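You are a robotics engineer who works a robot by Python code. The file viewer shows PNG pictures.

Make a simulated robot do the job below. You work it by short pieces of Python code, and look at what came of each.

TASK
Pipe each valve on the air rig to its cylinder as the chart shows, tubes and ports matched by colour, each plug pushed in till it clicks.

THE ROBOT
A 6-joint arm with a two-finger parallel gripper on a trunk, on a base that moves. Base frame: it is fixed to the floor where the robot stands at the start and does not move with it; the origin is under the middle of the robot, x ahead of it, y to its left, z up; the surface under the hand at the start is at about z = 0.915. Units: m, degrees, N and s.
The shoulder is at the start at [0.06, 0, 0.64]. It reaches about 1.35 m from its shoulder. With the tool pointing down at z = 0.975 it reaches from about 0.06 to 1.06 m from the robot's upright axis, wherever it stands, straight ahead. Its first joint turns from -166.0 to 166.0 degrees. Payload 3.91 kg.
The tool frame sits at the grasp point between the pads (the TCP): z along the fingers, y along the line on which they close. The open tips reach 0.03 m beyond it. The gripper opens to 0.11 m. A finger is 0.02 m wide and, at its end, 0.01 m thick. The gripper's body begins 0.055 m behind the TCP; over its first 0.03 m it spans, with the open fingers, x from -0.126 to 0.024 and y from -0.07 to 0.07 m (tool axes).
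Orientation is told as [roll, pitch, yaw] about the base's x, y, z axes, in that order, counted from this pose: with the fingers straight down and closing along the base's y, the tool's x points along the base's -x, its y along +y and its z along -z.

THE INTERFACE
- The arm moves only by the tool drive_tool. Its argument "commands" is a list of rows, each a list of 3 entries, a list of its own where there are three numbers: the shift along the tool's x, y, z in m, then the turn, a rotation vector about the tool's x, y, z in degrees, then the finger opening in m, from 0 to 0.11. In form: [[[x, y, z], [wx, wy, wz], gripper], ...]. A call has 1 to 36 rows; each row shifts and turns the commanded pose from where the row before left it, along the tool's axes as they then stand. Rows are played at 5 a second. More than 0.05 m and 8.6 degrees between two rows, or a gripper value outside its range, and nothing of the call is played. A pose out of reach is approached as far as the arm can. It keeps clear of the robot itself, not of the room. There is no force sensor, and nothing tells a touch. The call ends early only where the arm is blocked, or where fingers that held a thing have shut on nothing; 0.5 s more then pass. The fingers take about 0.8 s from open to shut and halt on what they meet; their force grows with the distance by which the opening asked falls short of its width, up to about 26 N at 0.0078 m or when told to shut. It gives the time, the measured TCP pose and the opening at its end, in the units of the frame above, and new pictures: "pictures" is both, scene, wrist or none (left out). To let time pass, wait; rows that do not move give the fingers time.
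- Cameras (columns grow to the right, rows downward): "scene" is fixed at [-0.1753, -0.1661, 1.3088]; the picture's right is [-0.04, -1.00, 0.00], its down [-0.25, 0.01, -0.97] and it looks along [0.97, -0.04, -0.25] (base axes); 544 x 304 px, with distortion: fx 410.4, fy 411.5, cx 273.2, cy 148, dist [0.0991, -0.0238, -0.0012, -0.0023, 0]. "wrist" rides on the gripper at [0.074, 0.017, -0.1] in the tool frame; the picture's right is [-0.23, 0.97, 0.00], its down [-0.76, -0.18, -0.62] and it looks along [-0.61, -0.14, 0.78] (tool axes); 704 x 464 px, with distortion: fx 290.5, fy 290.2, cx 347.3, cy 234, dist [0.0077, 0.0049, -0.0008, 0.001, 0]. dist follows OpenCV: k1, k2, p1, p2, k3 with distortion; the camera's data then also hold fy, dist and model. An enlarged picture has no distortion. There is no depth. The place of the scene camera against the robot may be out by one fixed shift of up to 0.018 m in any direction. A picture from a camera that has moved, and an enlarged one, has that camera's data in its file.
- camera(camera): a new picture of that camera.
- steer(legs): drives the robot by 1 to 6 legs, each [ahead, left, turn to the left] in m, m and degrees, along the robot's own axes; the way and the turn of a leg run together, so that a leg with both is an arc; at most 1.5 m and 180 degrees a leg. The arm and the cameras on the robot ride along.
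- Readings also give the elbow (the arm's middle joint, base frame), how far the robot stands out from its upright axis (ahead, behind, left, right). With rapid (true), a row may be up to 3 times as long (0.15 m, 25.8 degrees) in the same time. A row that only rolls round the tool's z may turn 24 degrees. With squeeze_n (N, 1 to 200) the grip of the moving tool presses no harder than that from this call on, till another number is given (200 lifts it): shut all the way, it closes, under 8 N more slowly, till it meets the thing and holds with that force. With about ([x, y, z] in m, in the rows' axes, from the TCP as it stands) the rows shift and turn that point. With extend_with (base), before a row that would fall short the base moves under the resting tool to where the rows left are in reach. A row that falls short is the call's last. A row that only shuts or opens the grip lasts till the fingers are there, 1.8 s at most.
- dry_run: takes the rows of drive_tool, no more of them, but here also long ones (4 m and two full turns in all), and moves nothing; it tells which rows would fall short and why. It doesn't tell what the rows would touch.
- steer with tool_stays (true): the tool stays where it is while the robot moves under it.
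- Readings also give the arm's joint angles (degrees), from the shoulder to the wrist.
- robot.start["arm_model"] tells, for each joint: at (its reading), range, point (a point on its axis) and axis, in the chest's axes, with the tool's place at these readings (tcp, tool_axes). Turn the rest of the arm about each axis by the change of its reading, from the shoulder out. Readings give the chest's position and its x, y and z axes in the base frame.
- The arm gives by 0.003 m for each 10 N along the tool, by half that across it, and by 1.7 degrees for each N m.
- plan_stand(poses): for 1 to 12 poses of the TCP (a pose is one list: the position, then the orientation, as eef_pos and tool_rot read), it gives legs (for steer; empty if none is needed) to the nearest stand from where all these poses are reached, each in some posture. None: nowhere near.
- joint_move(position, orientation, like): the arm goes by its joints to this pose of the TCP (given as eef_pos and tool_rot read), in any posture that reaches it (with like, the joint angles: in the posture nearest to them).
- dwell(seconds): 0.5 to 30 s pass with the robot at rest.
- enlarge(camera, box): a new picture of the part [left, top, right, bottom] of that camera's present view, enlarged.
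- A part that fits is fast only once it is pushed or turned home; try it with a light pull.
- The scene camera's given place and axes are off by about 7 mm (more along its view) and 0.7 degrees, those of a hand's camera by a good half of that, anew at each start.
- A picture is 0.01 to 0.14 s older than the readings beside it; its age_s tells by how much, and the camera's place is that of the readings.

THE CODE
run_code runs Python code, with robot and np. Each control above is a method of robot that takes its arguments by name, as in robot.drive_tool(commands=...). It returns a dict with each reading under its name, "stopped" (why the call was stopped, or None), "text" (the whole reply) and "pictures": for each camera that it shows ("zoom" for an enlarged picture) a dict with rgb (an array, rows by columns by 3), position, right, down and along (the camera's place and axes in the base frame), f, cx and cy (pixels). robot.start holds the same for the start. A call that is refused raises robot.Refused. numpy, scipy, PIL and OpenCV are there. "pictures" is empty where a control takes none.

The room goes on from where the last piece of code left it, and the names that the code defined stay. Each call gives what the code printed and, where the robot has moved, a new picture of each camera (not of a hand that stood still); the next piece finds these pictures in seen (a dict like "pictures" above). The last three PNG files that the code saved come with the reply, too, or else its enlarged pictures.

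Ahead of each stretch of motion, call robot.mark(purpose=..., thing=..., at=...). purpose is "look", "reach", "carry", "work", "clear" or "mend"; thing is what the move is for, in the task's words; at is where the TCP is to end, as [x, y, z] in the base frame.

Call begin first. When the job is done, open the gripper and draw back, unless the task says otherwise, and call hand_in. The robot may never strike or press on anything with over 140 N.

Request:
begin()

```text
The code runs in /workdir/runs/start0.
time: 0.0
eef_pos: [0.5081, -0.3094, 1.2143]
tool_rot: [-0.1, 0.0, 0.0]
finger_gap: 0.11
joint angles: [34.7, -2.1, 0.0, 77.0, 0.0, 105.0, -34.7]
elbow: [0.0763, -0.014, 1.2343]
robot x, y, heading: [-0.0005, -0.0022, -0.1]
stands out: [0.636, 0.305, 0.305, 0.379]
chest position: [0.0613, -0.0002, 0.6396]
chest axes: [[1.0, 0.0, -0.0024], [0.0, 1.0, 0.001], [0.0024, -0.001, 1.0]]
at 0 s; pictures: scene, wrist
```

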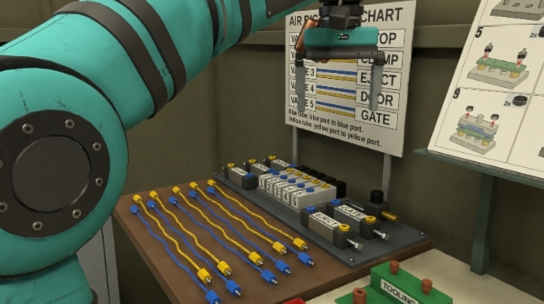

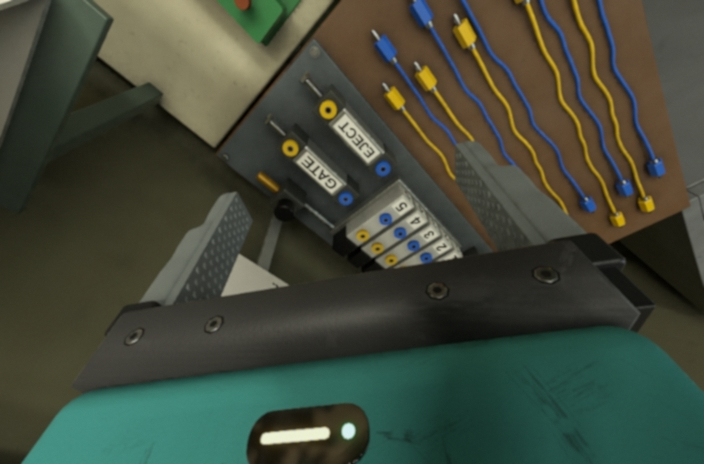

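```python
import json
from PIL import Image
s=robot.start
for k,v in s.items():
    if k!='pictures': print(k, v)
for k,p in s['pictures'].items():
    print(k,{a:b for a,b in p.items() if a!='rgb'})
def sv(p,name):
    Image.fromarray(p['rgb']).save(name)
z=robot.enlarge(camera='scene',box=[275,0,425,160]); zc=z['pictures']['zoom']; sv(zc,'chart.png'); print({a:b for a,b in zc.items() if a!='rgb'}, zc['rgb'].shape)
z=robot.enlarge(camera='scene',box=[205,140,435,280]); zr=z['pictures']['zoom']; sv(zr,'rig.png')
z=robot.enlarge(camera='scene',box=[105,170,335,304]); zt=z['pictures']['zoom']; sv(zt,'tubes.png')
```

```text
stopped None
text time: 0.0
eef_pos: [0.5081, -0.3094, 1.2143]
tool_rot: [-0.1, 0.0, 0.0]
finger_gap: 0.11
joint angles: [34.7, -2.1, 0.0, 77.0, 0.0, 105.0, -34.7]
elbow: [0.0763, -0.014, 1.2343]
robot x, y, heading: [-0.0005, -0.0022, -0.1]
stands out: [0.636, 0.305, 0.305, 0.379]
chest position: [0.0613, -0.0002, 0.6396]
chest axes: [[1.0, 0.0, -0.0024], [0.0, 1.0, 0.001], [0.0024, -0.001, 1.0]]
time 0.0
eef_pos [0.5081, -0.3094, 1.2143]
tool_rot [-0.1, 0.0, 0.0]
finger_gap 0.11
joint angles [34.7, -2.1, 0.0, 77.0, 0.0, 105.0, -34.7]
elbow [0.0763, -0.014, 1.2343]
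robot x, y, heading [-0.0005, -0.0022, -0.1]
stands out [0.636, 0.305, 0.305, 0.379]
chest position [0.0613, -0.0002, 0.6396]
chest axes [[1.0, 0.0, -0.0024], [0.0, 1.0, 0.001], [0.0024, -0.001, 1.0]]
arm_model {'at': [34.68, -2.14, 0.0, 77.01, -0.05, 104.99, -34.72], 'range': [[-164.0, 164.0], [-84.0, 118.0], [0.0, 0.0], [2.0, 147.0], [-164.0, 164.0], [-115.0, 115.0], [-172.0, 172.0]], 'point': [[-0.0012, 0.0005, -0.1493], [-0.0016, 0.0006, 0.0007], [-0.0074, 0.0046, 0.1784], [0.0168, -0.0124, 0.5948], [0.1456, -0.1017, 0.6856], [0.4408, -0.306, 0.7837], [0.441, -0.3062, 0.7137]], 'axis': [[0.0024, -0.001, -1.0], [0.5691, 0.8223, 0.0005], [0.0, 0.0, 0.0], [0.5691, 0.8223, 0.0005], [0.7931, -0.549, 0.2636], [0.5692, 0.8222, -0.0002], [0.004, -0.003, -1.0]], 'slides': [False, False, False, False, False, False, False], 'tcp': [0.4416, -0.3066, 0.5787], 'tool_axes': [[-1.0, -0.0004, -0.004], [-0.0004, 1.0, -0.003], [0.004, -0.003, -1.0]]}
scene {'position': array([-0.1753, -0.1661,  1.3088]), 'right': array([-0.0439, -0.999 ,  0.    ]), 'down': array([-0.2523,  0.0111, -0.9676]), 'along': array([ 0.9666, -0.0425, -0.2526]), 'f': 410.4, 'cx': 273.2, 'cy': 148.0, 'fy': 411.5, 'dist': array([ 0.0991, -0.0238, -0.0012, -0.0023,  0.    ]), 'model': 'radial', 'age_s': 0.117}
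wrist {'position': array([ 0.4347, -0.2922,  1.3141]), 'right': array([ 2.273e-01,  9.738e-01, -8.000e-04]), 'down': array([ 0.7622, -0.1774,  0.6225]), 'along': array([ 0.6061, -0.1422, -0.7826]), 'f': 290.5, 'cx': 347.3, 'cy': 234.0, 'fy': 290.2, 'dist': array([ 0.0077,  0.0049, -0.0008,  0.001 ,  0.    ]), 'model': 'radial', 'age_s': 0.028}
{'position': array([-0.1753, -0.1661,  1.3088]), 'right': array([-0.0439, -0.999 ,  0.    ]), 'down': array([-0.2523,  0.0111, -0.9676]), 'along': array([ 0.9666, -0.0425, -0.2526]), 'f': 799.9, 'cx': 123.7, 'cy': 283.7, 'age_s': 0.117} (307, 544, 3)
at 0 s; pictures: chart.png, rig.png, tubes.png
```

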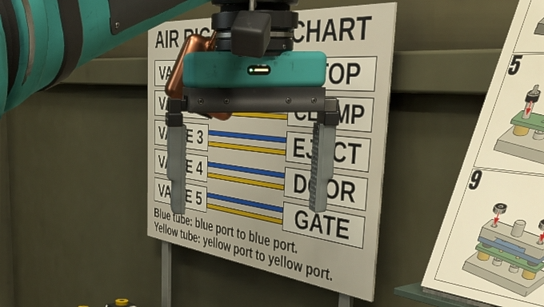

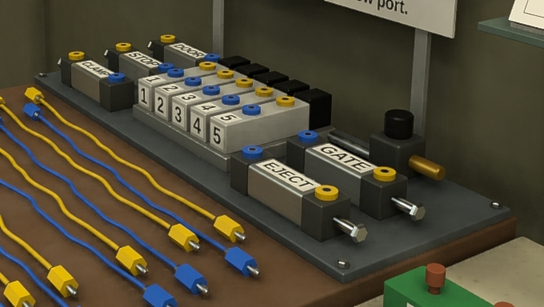

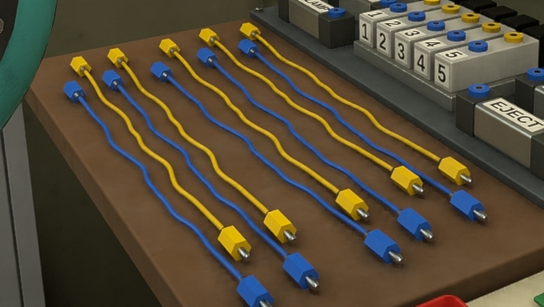

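```python
z=robot.enlarge(camera='scene',box=[270,0,410,120]); zc=z['pictures']['zoom']; sv(zc,'a.png')
z=robot.enlarge(camera='wrist',box=[350,0,530,120]); zw1=z['pictures']['zoom']; sv(zw1,'b.png')
z=robot.enlarge(camera='wrist',box=[230,70,500,270]); zw2=z['pictures']['zoom']; sv(zw2,'c.png')
print({a:b for a,b in zw1.items() if a!='rgb'}, zw1['rgb'].shape)
```

```text
{'position': array([ 0.4347, -0.2922,  1.3141]), 'right': array([ 2.273e-01,  9.738e-01, -8.000e-04]), 'down': array([ 0.7622, -0.1774,  0.6225]), 'along': array([ 0.6061, -0.1422, -0.7826]), 'f': 1124.6, 'cx': -3.6, 'cy': 898.6, 'age_s': 0.028} (461, 704, 3)
at 0 s; pictures: a.png, b.png, c.png
```

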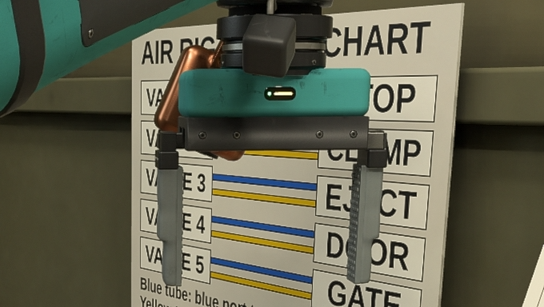

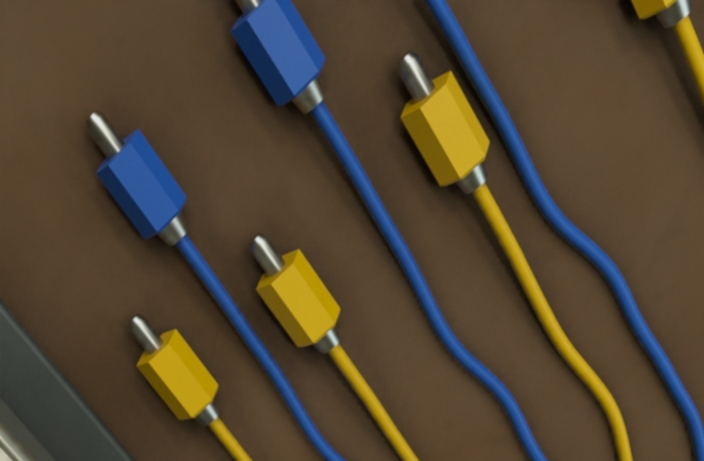

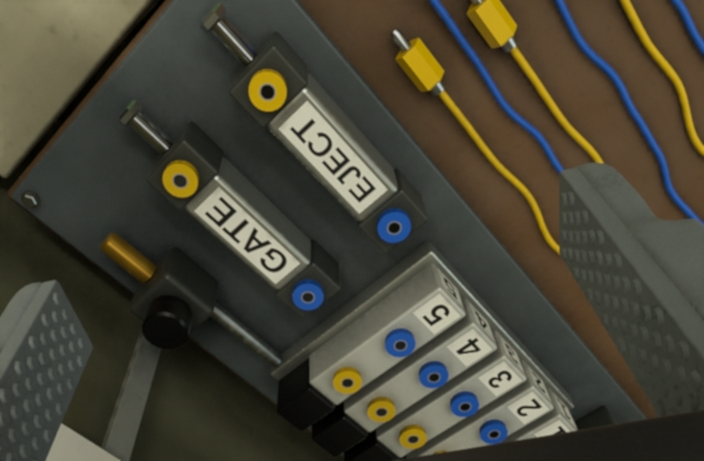

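```python
import cv2
from scipy.spatial.transform import Rotation as Rot
from scipy.optimize import least_squares
np.set_printoptions(precision=4,suppress=True,linewidth=160)
R0=np.diag([-1.,1,-1])
def rpy2R(r): return Rot.from_euler('xyz',r,degrees=True).as_matrix()@R0
def R2rpy(R): return Rot.from_matrix(R@R0).as_euler('xyz',degrees=True)
def camR(p):
    M=np.array([p['right'],p['down'],p['along']]).T
    u,_,vt=np.linalg.svd(M); return u@vt
def norm_xy(p,uv):
    uv=np.array(uv,float).reshape(-1,2)
    K=np.array([[p['f'],0,p['cx']],[0,p.get('fy',p['f']),p['cy']],[0,0,1]])
    d=np.array(p.get('dist',np.zeros(5)),float)
    return cv2.undistortPoints(uv.reshape(-1,1,2),K,d).reshape(-1,2)
def ray(p,uv):
    x=norm_xy(p,uv)[0]; d=camR(p)@np.array([x[0],x[1],1]); return np.array(p['position']),d/np.linalg.norm(d)
def onz(p,uv,z):
    o,d=ray(p,uv); return o+d*(z-o[2])/d[2]
def proj(p,X):
    X=np.array(X,float).reshape(-1,3)
    c=(X-p['position'])@camR(p)
    K=np.array([[p['f'],0,p['cx']],[0,p.get('fy',p['f']),p['cy']],[0,0,1]])
    d=np.array(p.get('dist',np.zeros(5)),float)
    return cv2.projectPoints(c,np.zeros(3),np.zeros(3),K,d)[0].reshape(-1,2)
def tri(rays):
    A=np.zeros((3,3));b=np.zeros(3)
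    for o,d in rays:
        M=np.eye(3)-np.outer(d,d);A+=M;b+=M@o
    X=np.linalg.solve(A,b)
    return X,[float(np.linalg.norm(np.cross(X-o,d))) for o,d in rays]
pairs={'EJ_y':((326,190),(267,92)),'EJ_b':((252,150),(394,227)),'GA_y':((384,171),(180,180)),'GA_b':((308,134),(307,297)),
'V5b':((252,107),(400,345)),'V5y':((286,99),(347,383)),'V4b':((230,97),(433,376)),'V4y':((264,89),(381,412)),'V3b':((211,88),(464,405)),'V2b':((193,79),(493,433))}
for k,(a,b) in pairs.items(): print(k,*tri([ray(zr,a),ray(zw2,b)]))
print('tipY1',*tri([ray(zt,(470,182)),ray(zw1,(135,318))]))
print('tipB1',*tri([ray(zt,(486,218)),ray(zw1,(93,114))]))
print('tipY2',*tri([ray(zt,(421,193)),ray(zw1,(257,237))]))
print('tipY3',*tri([ray(zt,(367,218)),ray(zw1,(408,55))]))
S0=s['pictures']['scene'];W0=s['pictures']['wrist']
for uv in [(112,212),(122,196),(432,238),(283,303)]: print('table',onz(S0,uv,0.915))
for uv in [(218,150),(690,205),(340,2),(643,2)]: print('tableW',onz(W0,uv,0.915))
for uv in [(455,171),(467,205),(406,181),(414,223),(352,205),(382,246),(280,226),(301,270),(234,242),(255,293)]: print('near',onz(zt,uv,0.923))
for uv in [(249,31),(248,47),(208,37),(177,56),(168,47),(160,70),(117,56),(112,77),(80,65),(73,90)]: print('far',onz(zt,uv,0.923))
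for uv in [(77,55),(117,75),(123,45),(167,66),(167,37),(212,56),(176,71),(207,64)]: print('ports',onz(zr,uv,0.965))
sv(S0,'s0.png')
Image.fromarray(W0['rgb']).resize((1408,928),Image.LANCZOS).save('w0.png')
z=robot.enlarge(camera='scene',box=[210,145,310,205]); zl=z['pictures']['zoom']; Image.fromarray(zl['rgb']).resize((1088,614),Image.LANCZOS).save('a.png')
z=robot.enlarge(camera='scene',box=[255,160,385,240]); zl2=z['pictures']['zoom']; Image.fromarray(zl2['rgb']).resize((1088,614),Image.LANCZOS).save('b.png')
```

```text
EJ_y [ 0.5215 -0.3314  0.9756] [0.0033874664752358207, 0.0033874664752356906]
EJ_b [ 0.6055 -0.2813  0.9763] [0.004736431259088456, 0.0047364312590884045]
GA_y [ 0.5523 -0.3877  0.9782] [0.002251076704770614, 0.002251076704770507]
GA_b [ 0.6356 -0.3383  0.9797] [0.0037861084824126197, 0.0037861084824125863]
V5b [ 0.6723 -0.2897  0.9937] [0.004751786807494295, 0.004751786807494293]
V5y [ 0.6919 -0.3262  0.995 ] [0.00399468474683363, 0.003994684746833596]
V4b [ 0.7006 -0.2722  0.9938] [0.006167468301117732, 0.006167468301117878]
V4y [ 0.7197 -0.3088  0.996 ] [0.005048763861306194, 0.005048763861306028]
V3b [ 0.7292 -0.2555  0.9934] [0.006523478809549653, 0.0065234788095497615]
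V2b [ 0.7586 -0.2388  0.9933] [0.006893120674188404, 0.0068931206741884524]
tipY1 [ 0.5189 -0.2637  0.9322] [0.004561271623866399, 0.004561271623866306]
tipB1 [ 0.4649 -0.2682  0.9316] [0.0035718253359034386, 0.0035718253359034165]
tipY2 [ 0.5062 -0.224   0.9297] [0.0053997060960267905, 0.005399706096026715]
tipY3 [ 0.472  -0.18    0.9285] [0.004919393048874453, 0.004919393048874425]
table [0.7536 0.1724 0.915 ]
table [0.8565 0.1813 0.915 ]
table [ 0.5895 -0.5257  0.915 ]
table [ 0.3849 -0.2061  0.915 ]
tableW [ 0.553  -0.5095  0.915 ]
tableW [0.8105 0.18   0.915 ]
tableW [ 0.4335 -0.3005  0.915 ]
tableW [0.51   0.0098 0.915 ]
near [ 0.5572 -0.2513  0.923 ]
near [ 0.5007 -0.2547  0.923 ]
near [ 0.5417 -0.2089  0.923 ]
near [ 0.4758 -0.2112  0.923 ]
near [ 0.5047 -0.1641  0.923 ]
near [ 0.4452 -0.1858  0.923 ]
near [ 0.476  -0.1095  0.923 ]
near [ 0.4173 -0.1282  0.923 ]
near [ 0.4553 -0.0773  0.923 ]
near [ 0.3918 -0.0986  0.923 ]
far [ 0.92   -0.0415  0.923 ]
far [ 0.865  -0.0459  0.923 ]
far [0.9009 0.0047 0.923 ]
far [0.8396 0.0305 0.923 ]
far [0.869  0.0458 0.923 ]
far [0.7983 0.0415 0.923 ]
far [0.8426 0.0976 0.923 ]
far [0.7806 0.0884 0.923 ]
far [0.8168 0.1315 0.923 ]
far [0.7472 0.1199 0.923 ]
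ports [ 0.9543 -0.0959  0.965 ]
ports [ 0.8697 -0.1485  0.965 ]
ports [ 0.9976 -0.1549  0.965 ]
ports [ 0.9026 -0.21    0.965 ]
ports [ 1.0342 -0.2154  0.965 ]
ports [ 0.9423 -0.2695  0.965 ]
ports [ 0.8821 -0.2201  0.965 ]
ports [ 0.9086 -0.2603  0.965 ]
at 0 s; pictures: w0.png, a.png, b.png
```

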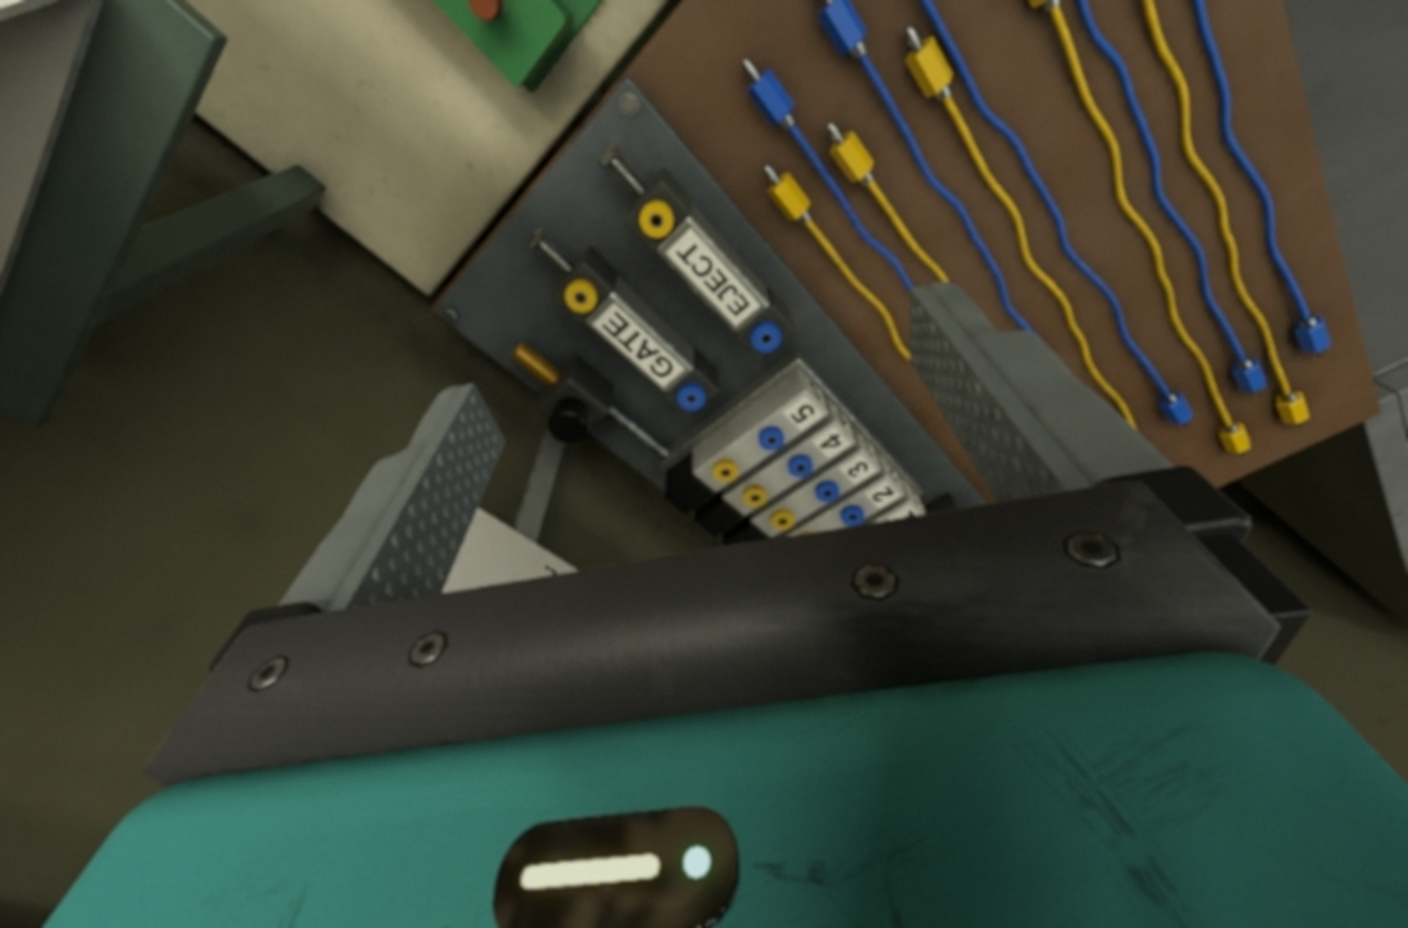

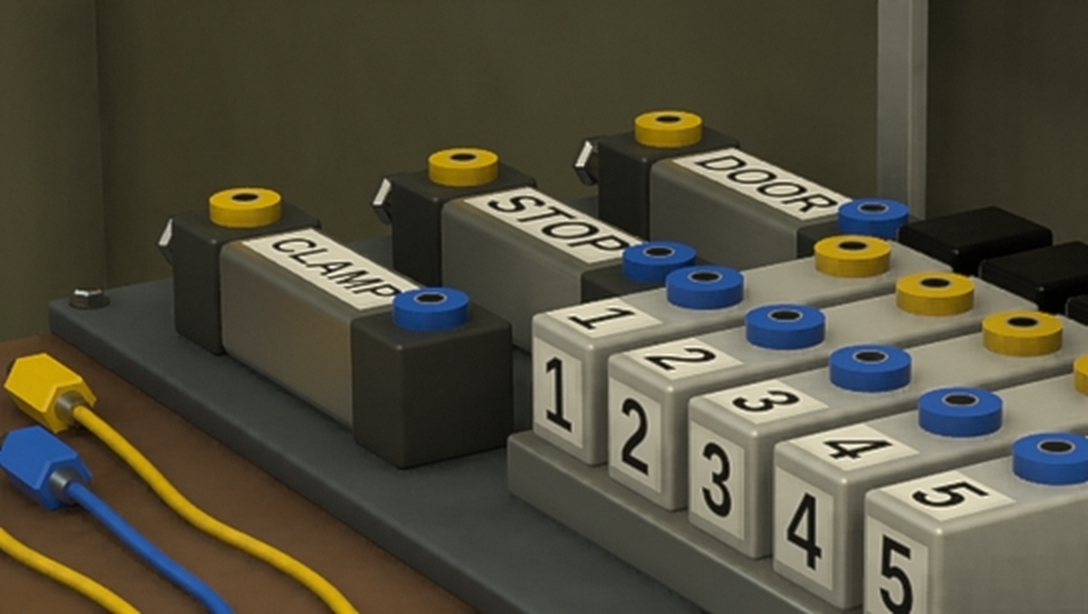

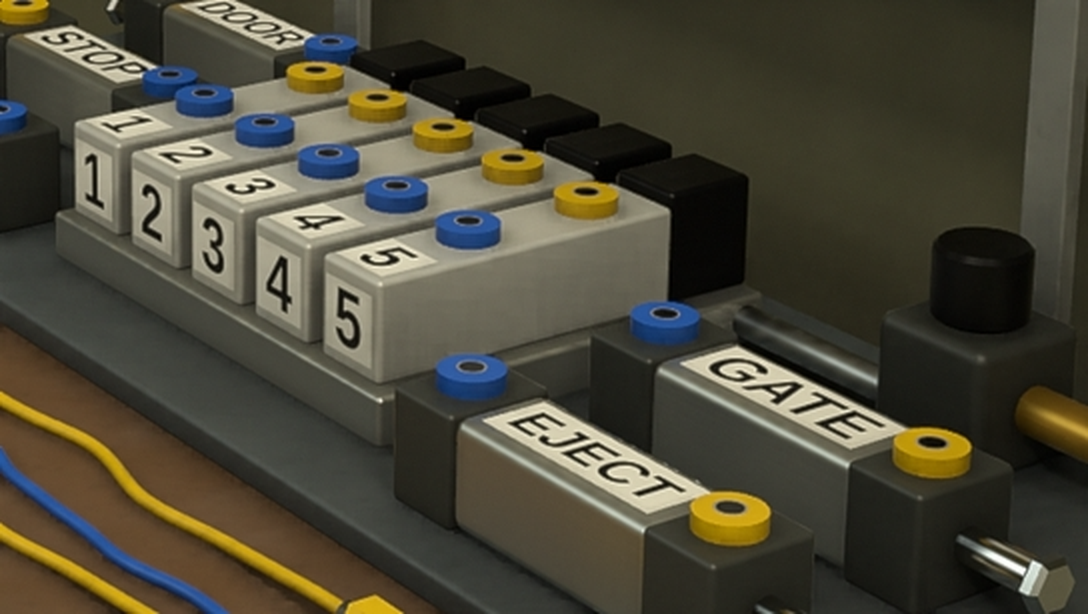

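```python
z=robot.enlarge(camera='scene',box=[0,170,240,304]); za=z['pictures']['zoom']; Image.fromarray(np.clip(za['rgb']*1.8,0,255).astype(np.uint8)).resize((1088,608),Image.LANCZOS).save('a.png')
z=robot.enlarge(camera='wrist',box=[480,0,704,400]); zb=z['pictures']['zoom']; Image.fromarray(np.clip(zb['rgb']*1.8,0,255).astype(np.uint8)).save('b.png')
z=robot.enlarge(camera='scene',box=[304,130,544,304]); zc2=z['pictures']['zoom']; Image.fromarray(np.clip(zc2['rgb']*1.3,0,255).astype(np.uint8)).resize((1088,608),Image.LANCZOS).save('c.png')
print(za['rgb'].shape,zb['rgb'].shape,zc2['rgb'].shape)
import time
```

```text
(307, 544, 3) (461, 704, 3) (307, 544, 3)
at 0 s; pictures: a.png, b.png, c.png
```

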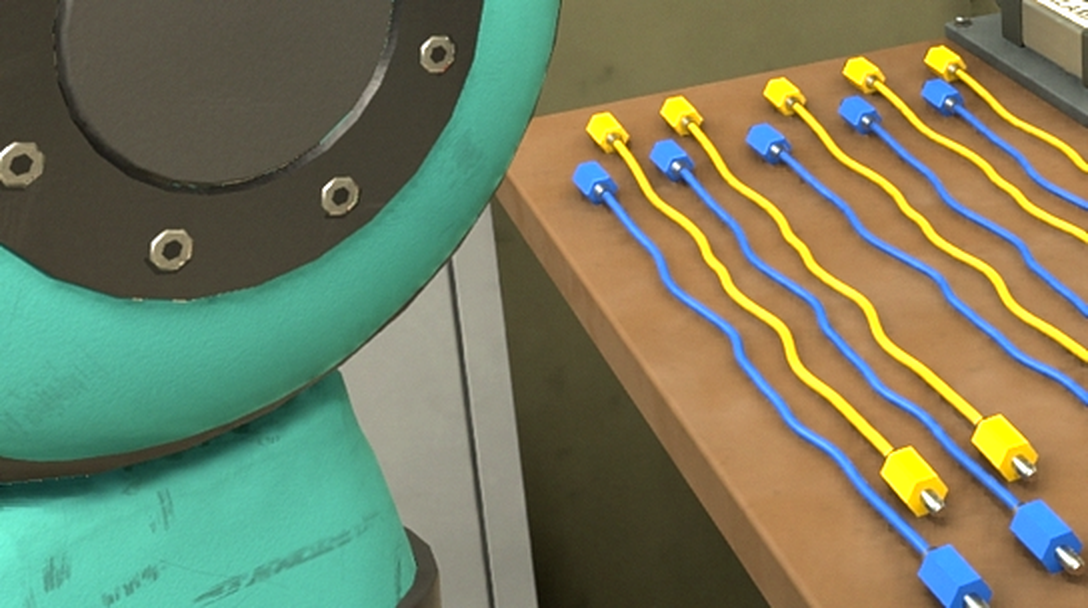

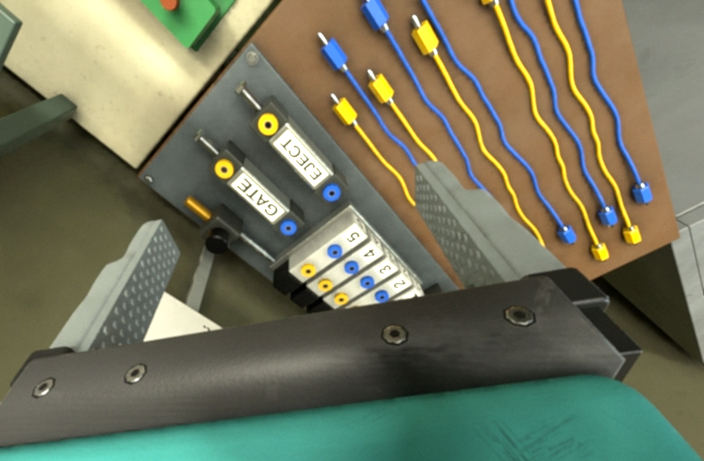

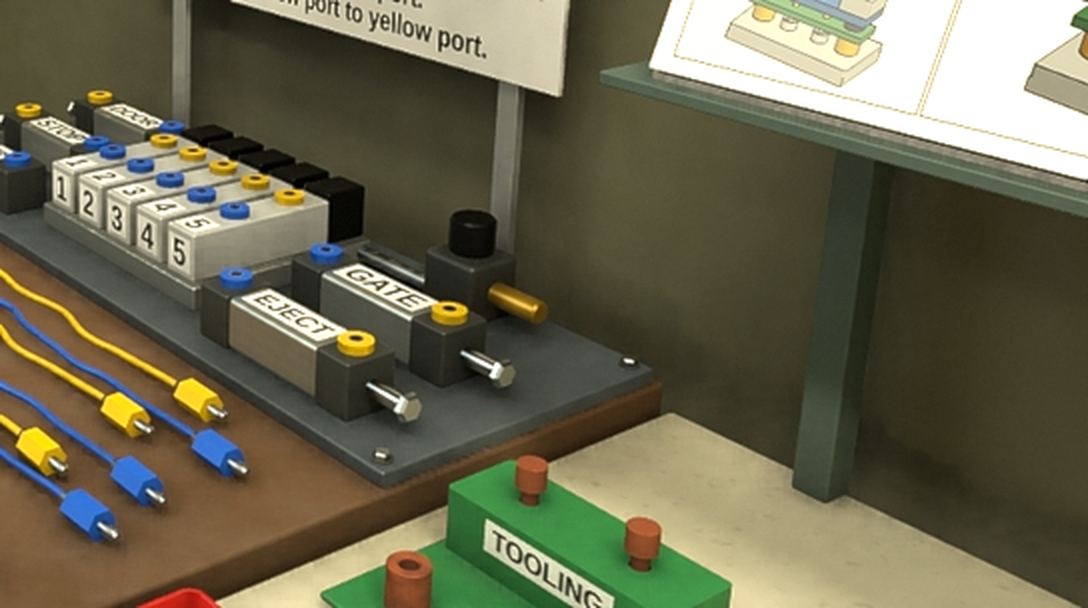

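```python
ang=np.radians(30.5)
U=np.array([np.cos(ang),np.sin(ang),0]);V=np.array([np.sin(ang),-np.cos(ang),0]);Z=np.array([0,0,1.])
def uvz(X): X=np.array(X); return np.stack([X@U,X@V,X@Z],-1)
def xyz(u,v,z): return u*U+v*V+z*Z
for uv in [(270,302),(247,105)]: print('wall',uvz(onz(za,uv,0)))
for uv in [(620,248),(700,312)]: print('wallW',uvz(onz(W0,uv,0)))
for uv in [(218,150),(690,205),(340,2),(643,2)]: print('tableW',uvz(onz(W0,uv,0.915)))
def onv(p,uv,v):
    o,d=ray(p,uv); return o+d*(v-o@V)/(d@V)
def onu(p,uv,u):
    o,d=ray(p,uv); return o+d*(u-o@U)/(d@U)
print('knob',uvz(tri([ray(zr,(399,114)),ray(zw2,(166,326))])[0]))
for v in (0.70,0.72,0.74):
    print(v,[uvz(onv(S0,uv,v)) for uv in [(285,123),(402,156),(415,2),(387,170),(294,140)]], uvz(onv(W0,(240,256),v)),uvz(onv(W0,(270,240),v)))
for uv in [(394,98),(386,48),(426,78),(421,12),(464,33),(588,205),(617,219),(624,188),(646,205),(656,167)]: print('plugW',uvz(onz(W0,uv,0.924)))
am=s['arm_model']
JI=[0,1,3,4,5,6]
q_at=np.array(am['at'])[JI]; JR=np.array(am['range'])[JI]; JP=np.array(am['point'])[JI]; JA=np.array(am['axis'])[JI]
tcp0=np.array(am['tcp']); TR0=np.array(am['tool_axes']).T
def fk_chest(q,pts=False):
    R=np.eye(3);t=np.zeros(3);P=[]
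    for i in range(6):
        P.append(R@JP[i]+t)
        Ri=Rot.from_rotvec(JA[i]/np.linalg.norm(JA[i])*np.radians(q[i]-q_at[i])).as_matrix()
        t=R@(JP[i]-Ri@JP[i])+t; R=R@Ri
    if pts: return R@tcp0+t,R@TR0,np.array(P)
    return R@tcp0+t,R@TR0
print(fk_chest(np.array([0,0,0,0,0,0.]),True))
# plug size
for nm,pts in {'B1':[(93,114),(128,137),(170,203),(176,238),(97,172),(138,129),(147,239),(187,198)],'Y3':[(408,55),(401,117),(451,70),(441,187),(490,146),(476,190)]}.items():
    print(nm,uvz([onz(zw1,a,0.924) for a in pts]))
```

```text
wall [1.7622 0.4264 0.    ]
wall [2.92   0.6345 0.    ]
wallW [2.1749 0.0983 0.    ]
wallW [ 3.2319 -0.1316  0.    ]
tableW [0.2179 0.7197 0.915 ]
tableW [0.7897 0.2563 0.915 ]
tableW [0.221  0.4789 0.915 ]
tableW [0.4444 0.2504 0.915 ]
knob [0.3225 0.6749 1.0048]
0.7 [array([0.6977, 0.7   , 1.0851]), array([0.2886, 0.7   , 1.0858]), array([0.291 , 0.7   , 1.3714]), array([0.3234, 0.7   , 1.0473]), array([0.6536, 0.7   , 1.045 ])] [0.2997 0.7    1.0875] [0.3261 0.7    1.0378]
0.72 [array([0.7265, 0.72  , 1.0782]), array([0.3048, 0.72  , 1.0789]), array([0.3073, 0.72  , 1.3734]), array([0.3407, 0.72  , 1.0392]), array([0.6811, 0.72  , 1.0369])] [0.3061 0.72   1.0676] [0.3349 0.72   1.0135]
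0.74 [array([0.7554, 0.74  , 1.0713]), array([0.321, 0.74 , 1.072]), array([0.3236, 0.74  , 1.3753]), array([0.358 , 0.74  , 1.0311]), array([0.7086, 0.74  , 1.0287])] [0.3126 0.74   1.0477] [0.3437 0.74   0.9893]
plugW [0.3338 0.495  0.924 ]
plugW [0.2858 0.4693 0.924 ]
plugW [0.3426 0.4537 0.924 ]
plugW [0.2865 0.4225 0.924 ]
plugW [0.3344 0.3989 0.924 ]
plugW [0.6698 0.3723 0.924 ]
plugW [0.731  0.3477 0.924 ]
plugW [0.6738 0.3245 0.924 ]
plugW [0.7313 0.3085 0.924 ]
plugW [0.6661 0.2838 0.924 ]
(array([-0.0049,  0.002 ,  1.3457]), array([[ 1.    , -0.0001, -0.0024],
       [ 0.0001,  1.    ,  0.0011],
       [ 0.0024, -0.0011,  1.    ]]), array([[-0.0012,  0.0005, -0.1493],
       [-0.0016,  0.0006,  0.0007],
       [ 0.0432,  0.0013,  0.5935],
       [-0.0035,  0.0014,  0.7685],
       [-0.0044,  0.0018,  1.1407],
       [-0.0045,  0.0019,  1.2107]]))
B1 [[0.2628 0.4696 0.924 ]
 [0.2739 0.4659 0.924 ]
 [0.2951 0.4672 0.924 ]
 [0.3035 0.4715 0.924 ]
 [0.2742 0.4779 0.924 ]
 [0.2744 0.4626 0.924 ]
 [0.2977 0.478  0.924 ]
 [0.2976 0.4628 0.924 ]]
Y3 [[0.3129 0.3976 0.924 ]
 [0.324  0.4065 0.924 ]
 [0.3241 0.3907 0.924 ]
 [0.347  0.4069 0.924 ]
 [0.3478 0.3915 0.924 ]
 [0.3548 0.3998 0.924 ]]
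at 0 s; pictures: none, as the robot has not moved
```

```python
CH=np.array(s['chest position']); CA=np.array(s['chest axes']).T
def fk(q,pts=False):
    p,R,P=fk_chest(q,True)
    return (CH+CA@p,CA@R,CH+P@CA.T) if pts else (CH+CA@p,CA@R)
def ik(p,R,q0):
    def f(q):
        a,B=fk(q); return np.r_[(a-p)*3,Rot.from_matrix(B@R.T).as_rotvec()]
    r=least_squares(f,q0,x_scale=50); return r.x,np.linalg.norm(r.fun)
def hdir(az): # azimuth in rig frame: 0=+u, 90=+v
    return np.cos(np.radians(az))*U+np.sin(np.radians(az))*V
def Rpick(az,th):
    a=hdir(az);t=np.radians(th)
    z=-Z*np.cos(t)+a*np.sin(t); x=a*np.cos(t)+Z*np.sin(t)
    return np.array([x,np.cross(z,x),z]).T
def Rins(az,th): # az: the way the fingers point
    h=hdir(az);t=np.radians(th)
    z=h*np.cos(t)-Z*np.sin(t); x=-Z*np.cos(t)-h*np.sin(t)
    return np.array([x,np.cross(z,x),z]).T
def tcp_for(tip,R): return tip-R[:,2]*0.03
for nm,tip,R in [('N1',xyz(.334,.495,.921),Rpick(180,28)),('N10',xyz(.285,.284,.921),Rpick(180,28)),('N10h',xyz(.285,.284,.98),Rpick(180,28)),('N5d',xyz(.3,.4,.921),Rpick(220,28)),
  ('F1',xyz(.73,.495,.921),Rpick(0,28)),('F10',xyz(.67,.284,.921),Rpick(0,28)),('F5d',xyz(.7,.4,.921),Rpick(-40,28)),
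  ('V4y',xyz(.466,.633,1.0),Rins(90,28)),('DOORy',xyz(.72,.678,.985),Rins(90,28)),('DOORy120',xyz(.72,.678,.985),Rins(120,28)),('CLy',xyz(.72,.55,.985),Rins(120,28)),('EJy',xyz(.28,.55,.985),Rins(90,28)),('EJy60',xyz(.28,.55,.985),Rins(60,28))]:
    q,e=ik(tcp_for(tip,R),R,np.array([10,0,80,0,70,60.])); print(nm,q.round(0),round(e,4))
```

```text
N1 [ 19.   2. 103. -21.  93. -47.] 0.0
N10 [  6. -15. 120. -16.  98. -35.] 0.0
N10h [  6. -16. 115. -17. 104. -37.] 0.0
N5d [ 22.  -3. 109.  -6. 101. -13.] 0.0
F1 [  9.  14.  89.  21.  57. 132.] 0.0
F10 [ -4.  -2. 108.  16.  50. 146.] 0.0
F5d [ 8. 12. 91. 29. 73. 94.] 0.0
V4y [ 13.  -1. 109. -68.  44.  87.] 0.0
DOORy [  3.  21.  82. -65.  54.  87.] 0.0
DOORy120 [  1.  32.  65. -62.  86.  96.] 0.0
CLy [ -7.  26.  75. -61.  90. 103.] 0.0
EJy [ 23. -19. 126. -66.  35.  80.] 0.0
EJy60 [ 39. -22. 128.  37.  15. -41.] 0.0
at 0 s; pictures: none, as the robot has not moved
```

```python
from scipy.spatial.transform import Slerp, RotationSpline
from scipy.interpolate import CubicSpline, PchipInterpolator
class St: pass
st=St(); st.p=np.array(s['eef_pos']); st.R=rpy2R(s['tool_rot']); st.g=0.11; st.last=s
st.cp=st.p.copy(); st.cR=st.R.copy()
LOG=[]
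def upd(r):
    st.last=r; st.p=np.array(r['eef_pos']); st.R=rpy2R(r['tool_rot'])
def tipof(p,R): return p+R[:,2]*0.03
def rows_from(poses,p,R):
    rows=[]
    for (pp,RR,g) in poses:
        rows.append([(R.T@(pp-p)).tolist(),np.degrees(Rot.from_matrix(R.T@RR).as_rotvec()).tolist(),float(g)]); p,R=pp,RR
    return rows
def path(wps,g=None,vmax=0.04,wmax=8.0,blend=0.35,gspan=(0,0.7)):
    # wps: list of (tip, R); flowing path with rounded corners and eased ends
    T=[tipof(st.cp,st.cR)]+[np.array(w[0]) for w in wps]; Rs=[st.cR]+[w[1] for w in wps]
    L=[max(np.linalg.norm(T[i+1]-T[i])/vmax,np.degrees(Rot.from_matrix(Rs[i].T@Rs[i+1]).magnitude())/wmax,0.05) for i in range(len(wps))]
    c=np.r_[0,np.cumsum(L)]; sl=Slerp(c,Rot.from_matrix(np.array(Rs))); T=np.array(T)
    def at(x): return np.array([np.interp(x,c,T[:,k]) for k in range(3)]),sl(np.clip(x,0,c[-1]))
    def sm(x):
        w=min(blend*3,x,c[-1]-x)
        if w<1e-6 or len(wps)==1: t,r=at(x); return t,r.as_matrix()
        xs=x+np.linspace(-w,w,7); A=[at(y) for y in xs]
        return np.mean([a[0] for a in A],0),Rot.concatenate([a[1] for a in A]).mean().as_matrix()
    n=max(1,int(np.ceil(c[-1]+ (1 if c[-1]>1.5 else 0))))
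    w=np.ones(n)
    if n>=3: w[0]=w[-1]=0.5
    xs=np.cumsum(w)/w.sum()*c[-1]; xs[-1]=c[-1]
    g1=st.g if g is None else g; out=[]
    for x in xs:
        t,R=sm(x); f=np.clip((x/c[-1]-gspan[0])/(gspan[1]-gspan[0]),0,1)
        out.append((tcp_for(t,R),R,st.g+(g1-st.g)*f))
    return out
def play(poses,**kw):
    r=None
    for i in range(0,len(poses),36):
        ch=poses[i:i+36]
        r=robot.drive_tool(commands=rows_from(ch,st.cp,st.cR),**kw); upd(r)
        st.cp,st.cR,st.g=ch[-1]
        if r['stopped']:
            print('STOPPED',r['text']); st.cp,st.cR=st.p.copy(),st.R.copy(); break
    e=uvz(tipof(st.p,st.R)-tipof(st.cp,st.cR))*1000
    print('t',r['time'],'tip',uvz(tipof(st.p,st.R)),'err mm',e.round(1),'rot err',np.degrees(Rot.from_matrix(st.cR.T@st.R).as_rotvec()).round(2),'gap',r['finger_gap'],'q',r['joint angles'])
    LOG.append((r['time'],st.cp.copy(),st.cR.copy(),st.p.copy(),st.R.copy(),r['joint angles'],r['chest position'],r['chest axes']))
    return r
def go(wps,g=None,vmax=0.04,wmax=8.0,gspan=(0,0.7),blend=0.35,**kw): return play(path(wps,g,vmax,wmax,blend,gspan),**kw)
def zoom(cam,box): return robot.enlarge(camera=cam,box=[int(round(b)) for b in box])['pictures']['zoom']
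def up(p,name,k=2,gain=1):
    im=p['rgb'] if isinstance(p,dict) else p
    Image.fromarray(np.clip(im*float(gain),0,255).astype(np.uint8)).resize((int(im.shape[1]*k),int(im.shape[0]*k)),Image.LANCZOS).save(name)
def zoom_at(cam,ref,X,k=6):
    c=proj(ref,X)[0]; W,H=(544,304) if cam=='scene' else (704,464)
    w,h=W/k/2,H/k/2
    c=np.clip(c,[w,h],[W-w,H-h])
    return zoom(cam,[c[0]-w,c[1]-h,c[0]+w,c[1]+h])
# keep sharp pictures of the start view for later measuring
P0={'EJy':(.281,.551,.972),'EJb':(.379,.55,.972),'GAy':(.279,.615,.972),'GAb':(.377,.614,.972)}
for i in range(5):
    P0['V%db'%(5-i)]=(.432+.034*i,.591,.99);P0['V%dy'%(5-i)]=(.432+.034*i,.633,.99)
for n,v in (('CL',.55),('ST',.614),('DO',.678)):
    P0[n+'b']=(.622,v,.972);P0[n+'y']=(.72,v,.972)
VIEWS=[]
v0={'p':st.p.copy(),'R':st.R.copy(),'full':W0,'z':[zoom_at('wrist',W0,xyz(*a),5) for a in [(.28,.585,.972),(.378,.585,.972),(.47,.61,.99),(.32,.47,.922),(.70,.33,.922)]]+[zoom('wrist',[130,170,290,320]),zoom('wrist',[430,120,590,270])]}
VIEWS.append(v0)
TH=28
tip=xyz(.336,.485,0.922+0.10); R=Rpick(180,TH)
robot.mark(purpose='reach',thing='plug of the first yellow tube',at=tcp_for(tip,R).tolist())
r=go([(tip,R)],g=0.028)
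up(zoom('scene',[275,0,425,160]),'chart.png')
```

```text
t 2.6 tip [0.3364 0.4829 1.0237] err mm [ 0.4 -2.1  1.7] rot err [-0.25  0.2   0.09] gap 0.0281 q [18.4, 0.3, 0.0, 94.4, -21.4, 103.7, -50.5]
at 3 s; pictures: scene, wrist, chart.png
```

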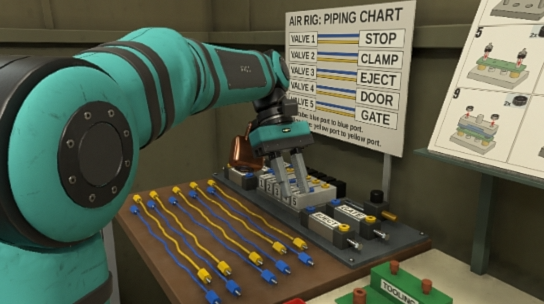

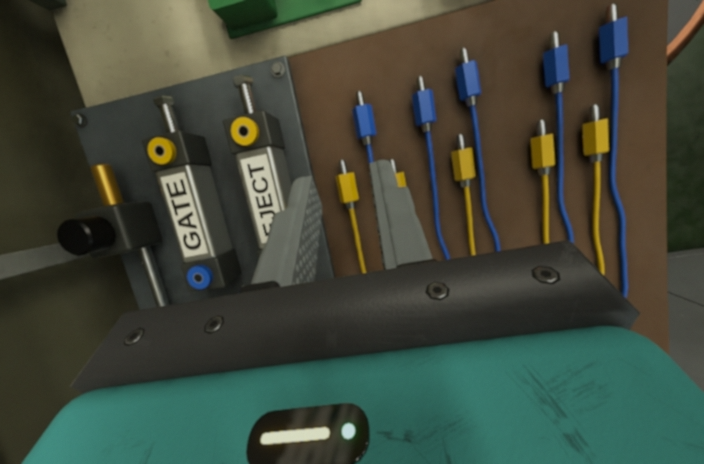

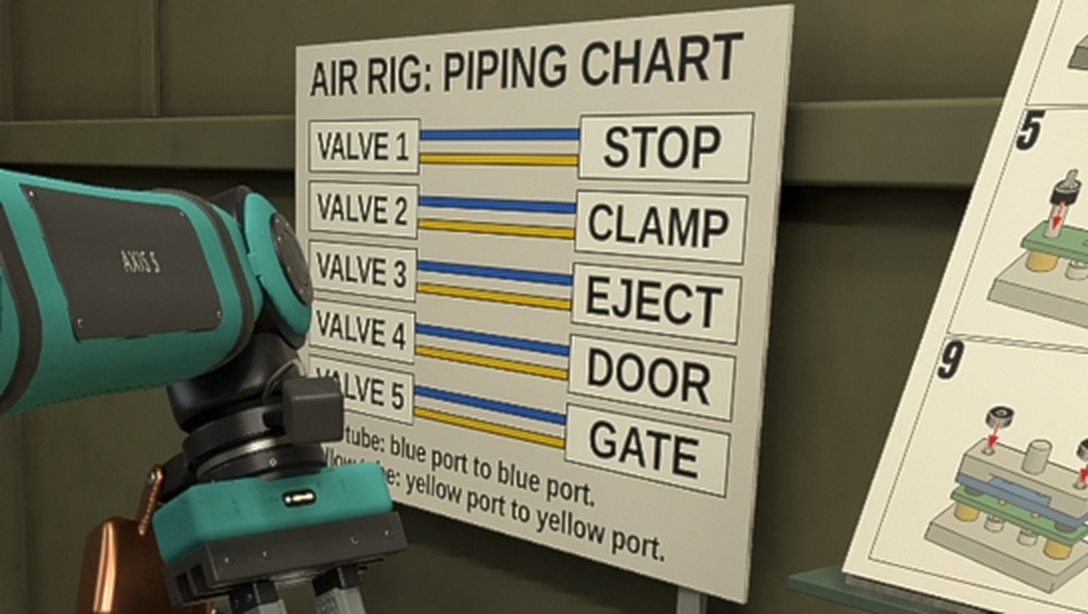

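```python
print(r['text'])
W1=seen['wrist'];S1=seen['scene']
print({a:b for a,b in W1.items() if a!='rgb'}); print({a:b for a,b in S1.items() if a!='rgb'})
for (W,p,R) in ((W0,v0['p'],v0['R']),(W1,st.p,st.R)):
    print(R.T@(W['position']-p), (R.T@camR(W)).T)
print(fk(np.array(r['joint angles'])[JI])[0],st.p,st.cp, fk(np.array(s['joint angles'])[JI])[0],s['eef_pos'])
v1={'p':st.p.copy(),'R':st.R.copy(),'cp':st.cp.copy(),'cR':st.cR.copy(),'full':W1,'z':[zoom_at('wrist',W1,xyz(*a),5) for a in [(.28,.585,.972),(.378,.6,.972),(.31,.47,.922),(.31,.39,.922),(.31,.31,.922)]]+[zoom('wrist',[250,140,450,290])]}
VIEWS.append(v1)
zh=zoom('scene',[200,80,350,200]); up(zh,'a.png')
up(v1['z'][-1],'b.png',1.5)
up(zc,'c.png')
```

```text
time: 2.6
eef_pos: [0.5472, -0.2383, 1.0501]
tool_rot: [0.2, 28.2, 30.4]
finger_gap: 0.0281
joint angles: [18.4, 0.3, 0.0, 94.4, -21.4, 103.7, -50.5]
elbow: [0.1083, -0.0174, 1.2321]
joints allow a turn about the tool's z of: [210.0, -100.0]
robot x, y, heading: [-0.0005, -0.0022, -0.1]
stands out: [0.696, 0.305, 0.305, 0.305]
chest position: [0.0616, 0.0001, 0.6396]
chest axes: [[1.0, 0.0, -0.0029], [0.0, 1.0, 0.0007], [0.0029, -0.0007, 1.0]]
{'position': array([ 0.5243, -0.2328,  1.1735]), 'right': array([-0.3196,  0.9414, -0.1076]), 'down': array([0.9234, 0.3349, 0.1876]), 'along': array([ 0.2126, -0.0394, -0.9763]), 'f': 290.5, 'cx': 347.3, 'cy': 234.0, 'fy': 290.2, 'dist': array([ 0.0077,  0.0049, -0.0008,  0.001 ,  0.    ]), 'model': 'radial', 'age_s': 0.048}
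{'position': array([-0.1753, -0.1661,  1.3088]), 'right': array([-0.0439, -0.999 ,  0.    ]), 'down': array([-0.2523,  0.0111, -0.9676]), 'along': array([ 0.9666, -0.0425, -0.2526]), 'f': 410.4, 'cx': 273.2, 'cy': 148.0, 'fy': 411.5, 'dist': array([ 0.0991, -0.0238, -0.0012, -0.0023,  0.    ]), 'model': 'radial', 'age_s': 0.104}
[ 0.0734  0.017  -0.0998] [[-0.2273  0.9738 -0.0009]
 [-0.7622 -0.1785 -0.6222]
 [-0.6061 -0.1408  0.7828]]
[ 0.0733  0.0167 -0.1007] [[-0.2278  0.9737  0.0034]
 [-0.7626 -0.1762 -0.6224]
 [-0.6054 -0.1443  0.7827]]
[ 0.5444 -0.2374  1.0533] [ 0.5472 -0.2383  1.0501] [ 0.5478 -0.2402  1.0485] [ 0.5046 -0.3076  1.2166] [0.5081, -0.3094, 1.2143]
at 3 s; pictures: a.png, b.png, c.png
```

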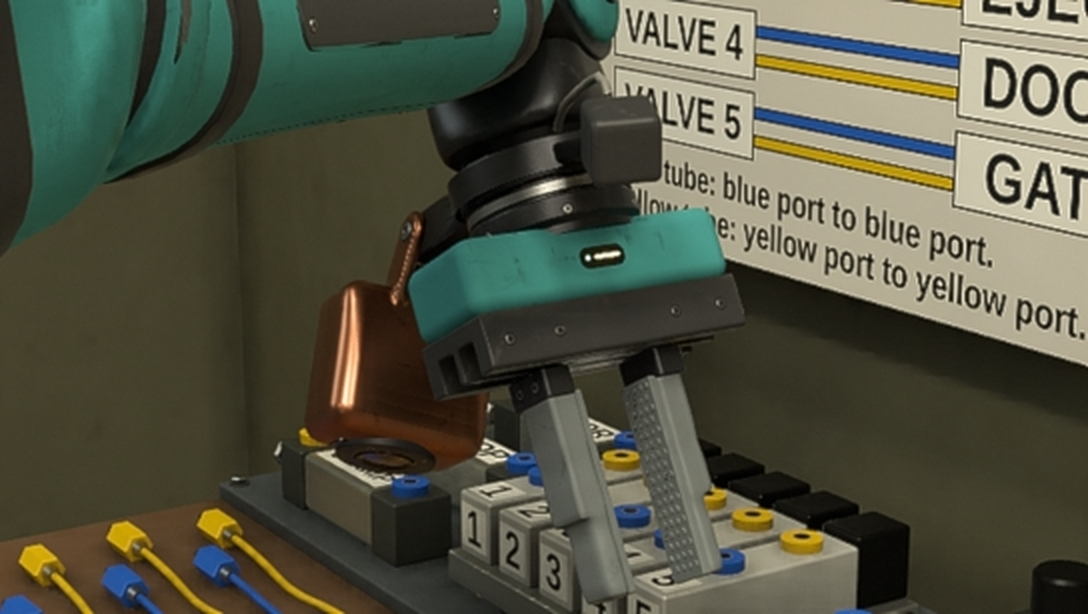

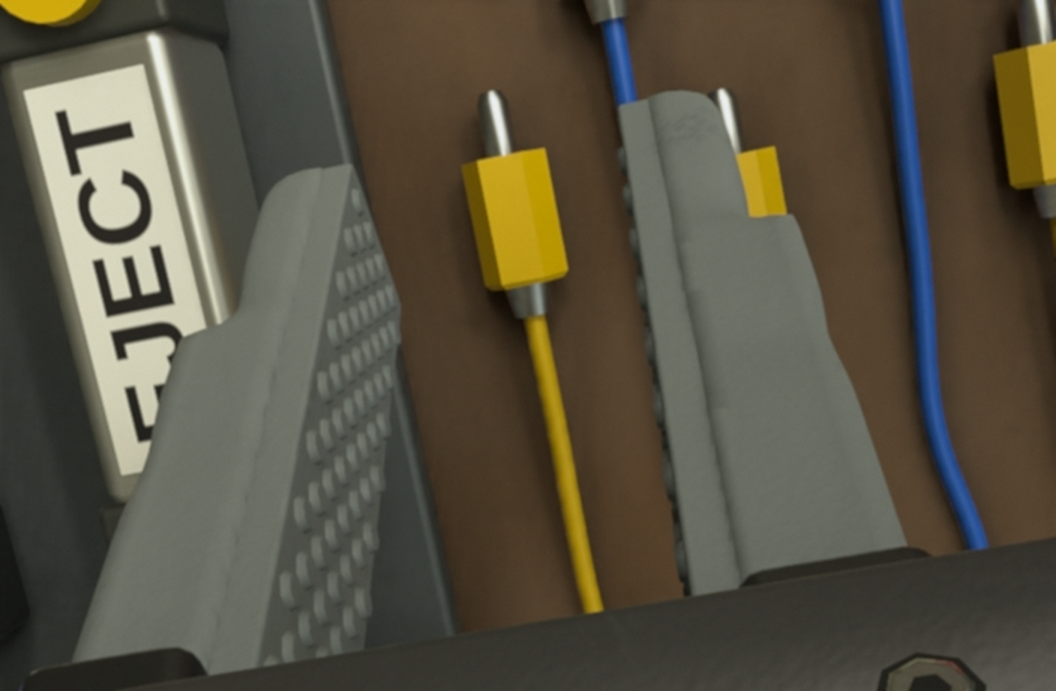

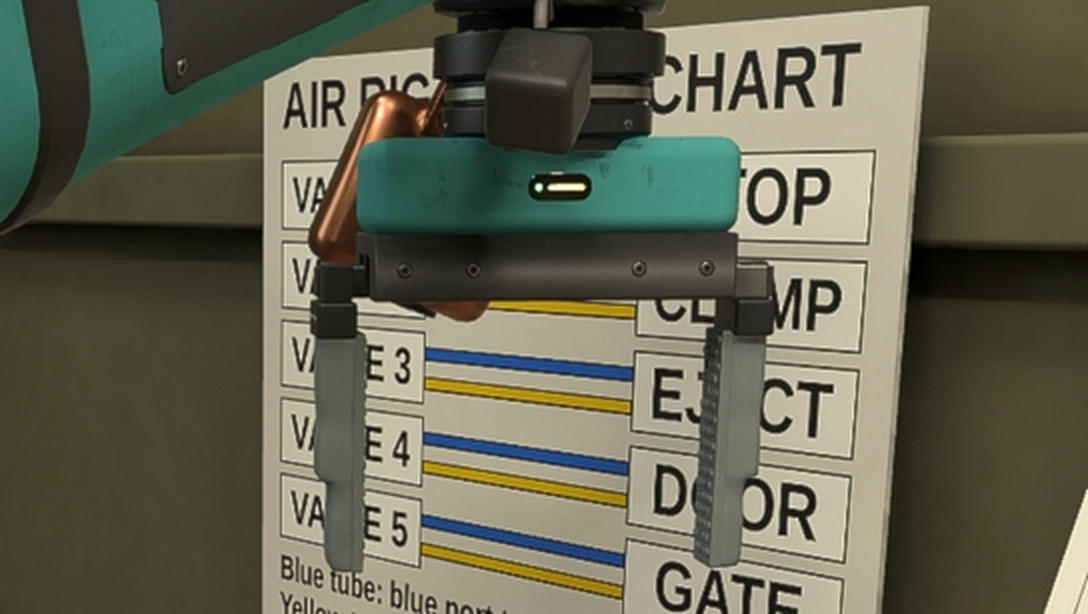

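```python
from scipy import ndimage as ndi
def cmask(rgb,c):
    f=cv2.GaussianBlur(rgb.astype(np.float32),(0,0),0.7)+4; R_,G,B=f[...,0],f[...,1],f[...,2]
    if c=='y': return (B<0.5*G)&(G>0.62*R_)&(G<0.95*R_)&(R_>70)
    return (B>1.55*R_)&(B>1.25*G)&(B>45)
def holes(p,c):
    m=cmask(p['rgb'],c); h=ndi.binary_fill_holes(m)&~m
    l,n=ndi.label(h); out=[]
    for i in range(1,n+1):
        ys,xs=np.nonzero(l==i)
        if len(xs)>15: out.append((xs.mean(),ys.mean(),len(xs),np.sqrt(np.linalg.eigvalsh(np.cov(xs,ys)))*4))
    return out
def find_ports(p,P,tol=0.012):
    res={}
    for c in 'yb':
        for h in holes(p,c):
            o,d=ray(p,h[:2]); best=min([(np.linalg.norm(np.cross(xyz(*P[k])-o,d)),k) for k in P if k[-1]==c])
            dist=(xyz(*P[best[1]])-o)@np.array(p['along']); sz=h[3]*dist/p['f']
            fill=h[2]/(np.pi*h[3][0]*h[3][1]/4)
            if best[0]<tol and 0.006<sz[1]<0.012 and fill>0.93: res[best[1]]=(np.array(h[:2]),sz)
    return res
def draw(p,lines,k=1.5,col=(255,0,0),im=None):
    if im is None: im=cv2.resize(p['rgb'],None,fx=k,fy=k,interpolation=cv2.INTER_CUBIC)
    for L in lines:
        q=(proj(p,L)+0.5)*k-0.5
        cv2.polylines(im,[np.round(q*16).astype(np.int32)],False,col,1,cv2.LINE_AA,4)
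    return im
OBS=[]
for i,v in enumerate(VIEWS):
    got={}
    for z in v['z'][:5]:
        for k,(uv,sz) in find_ports(z,P0).items():
            got.setdefault(k,[]).append(norm_xy(z,uv)[0]); print(i,k,uv,sz*1000,norm_xy(z,uv)[0])
    v['obs']={k:np.mean(a,0) for k,a in got.items()}
SZ=[zl,zl2]+[zoom_at('scene',S1,xyz(*a),6) for a in [(.33,.585,.972)]]
got={}
for z in SZ:
    for k,(uv,sz) in find_ports(z,P0,0.03).items():
        print('S',k,uv,sz*1000,norm_xy(z,uv)[0])
def finger_lines(p,R,g):
    L=[]
    for sg in (-1,1):
        L.append(p+np.array([[.01,sg*g/2,-.04],[.01,sg*g/2,.03],[-.01,sg*g/2,.03],[-.01,sg*g/2,-.04]])@R.T)
    return L
Image.fromarray(draw(v1['z'][-1],finger_lines(v1['p'],v1['R'],.028))).save('a.png')
Image.fromarray(draw(v0['z'][-1],finger_lines(v0['p'],v0['R'],.11))).save('b.png')
Image.fromarray(draw(v0['z'][-2],finger_lines(v0['p'],v0['R'],.11))).save('c.png')
```

```text
0 EJy [444.5389 130.9726] [8.1163 8.6798] [-0.0662 -0.4257]
0 GAy [255.5442 323.4259] [7.5415 8.7092] [-0.1965 -0.2931]
0 EJb [441.9863 155.7476] [7.3738 8.1481] [ 0.1226 -0.2232]
0 GAb [254.8836 306.2782] [6.9614 8.0715] [-0.006  -0.1197]
0 V5b [455.6074 410.8907] [6.4302 7.9885] [ 0.132  -0.0478]
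0 V5y [195.1567 204.2907] [6.3941 8.0724] [0.053  0.0078]
0 V4y [268.089 267.121] [6.1348 8.1665] [0.1037 0.0515]
0 V3y [336.0486 325.3862] [5.9109 8.1258] [0.151 0.092]
0 GAb [110.2378  20.6788] [6.9325 8.0551] [-0.006  -0.1198]
0 V5b [308.7167 123.9531] [6.4497 8.0397] [ 0.132 -0.048]
0 V4b [380.5928 192.4789] [6.2041 8.0195] [ 0.1819 -0.0004]
0 V3b [447.3756 255.7775] [5.8848 8.025 ] [0.2284 0.0436]
0 V2b [509.5265 314.754 ] [5.6371 8.1299] [0.2716 0.0846]
1 EJy [571.7123 199.2892] [7.607  8.5452] [-0.3575 -0.3541]
1 GAy [154.0266 299.0499] [7.2315 8.5855] [-0.6446 -0.2855]
1 GAb [249.6676 262.006 ] [7.0301 8.1175] [-0.5137  0.1513]
S V1y [425.9583 122.375 ] [1.2708 6.0919] [0.0411 0.0507]
S V2y [467.    140.973] [1.4704 7.4759] [0.0606 0.0595]
S V3y [510.76 160.46] [1.8512 7.7917] [0.0813 0.0688]
S DOb [436.2093 103.6512] [2.0855 7.3643] [0.046  0.0418]
S STb [352.1404 137.614 ] [2.2041 8.6676] [0.0062 0.0579]
S CLb [214.6545 148.5273] [2.1422 8.0349] [-0.0589  0.0631]
S V2b [392.1111 157.0694] [2.4987 8.0779] [0.0251 0.0671]
S V3b [434.8072 177.6867] [2.7762 7.9585] [0.0453 0.0769]
S V4b [479.6522 199.4891] [2.7878 8.231 ] [0.0666 0.0872]
S V5b [527.4362 222.6915] [2.6994 8.2598] [0.0892 0.0982]
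S V4y [255.7647  78.5294] [1.2315 6.1091] [0.1031 0.0785]
S V5y [292.9  95.3] [1.511  6.1145] [0.1265 0.0891]
S GAy [465.8065 220.8548] [2.447 8.469] [0.2355 0.1682]
S EJy [364.5816 253.1429] [3.5259 8.3271] [0.1717 0.1886]
S V2b [132.   60.5] [1.281  6.6151] [0.0251 0.0672]
S V3b [164.0513  75.7179] [2.4052 7.8551] [0.0453 0.0768]
S V4b [197.7381  92.381 ] [2.4319 7.6847] [0.0666 0.0873]
S V5b [233.6667 109.5778] [2.4388 7.7107] [0.0892 0.0981]
S GAb [332.24 156.48] [2.3865 8.2267] [0.1513 0.1277]
S EJb [235.3529 182.8971] [2.9832 8.3846] [0.0903 0.1443]
S GAy [444.9954 172.2361] [3.4202 8.4373] [0.2356 0.1684]
S EJy [287.5276 222.8543] [3.6976 8.4662] [0.1719 0.1889]
S GAb [236.7647  71.6601] [2.9396 8.4035] [0.1513 0.1277]
S EJb [ 86.2995 113.3604] [3.5197 8.3729] [0.0904 0.1445]
at 3 s; pictures: a.png, b.png, c.png
```

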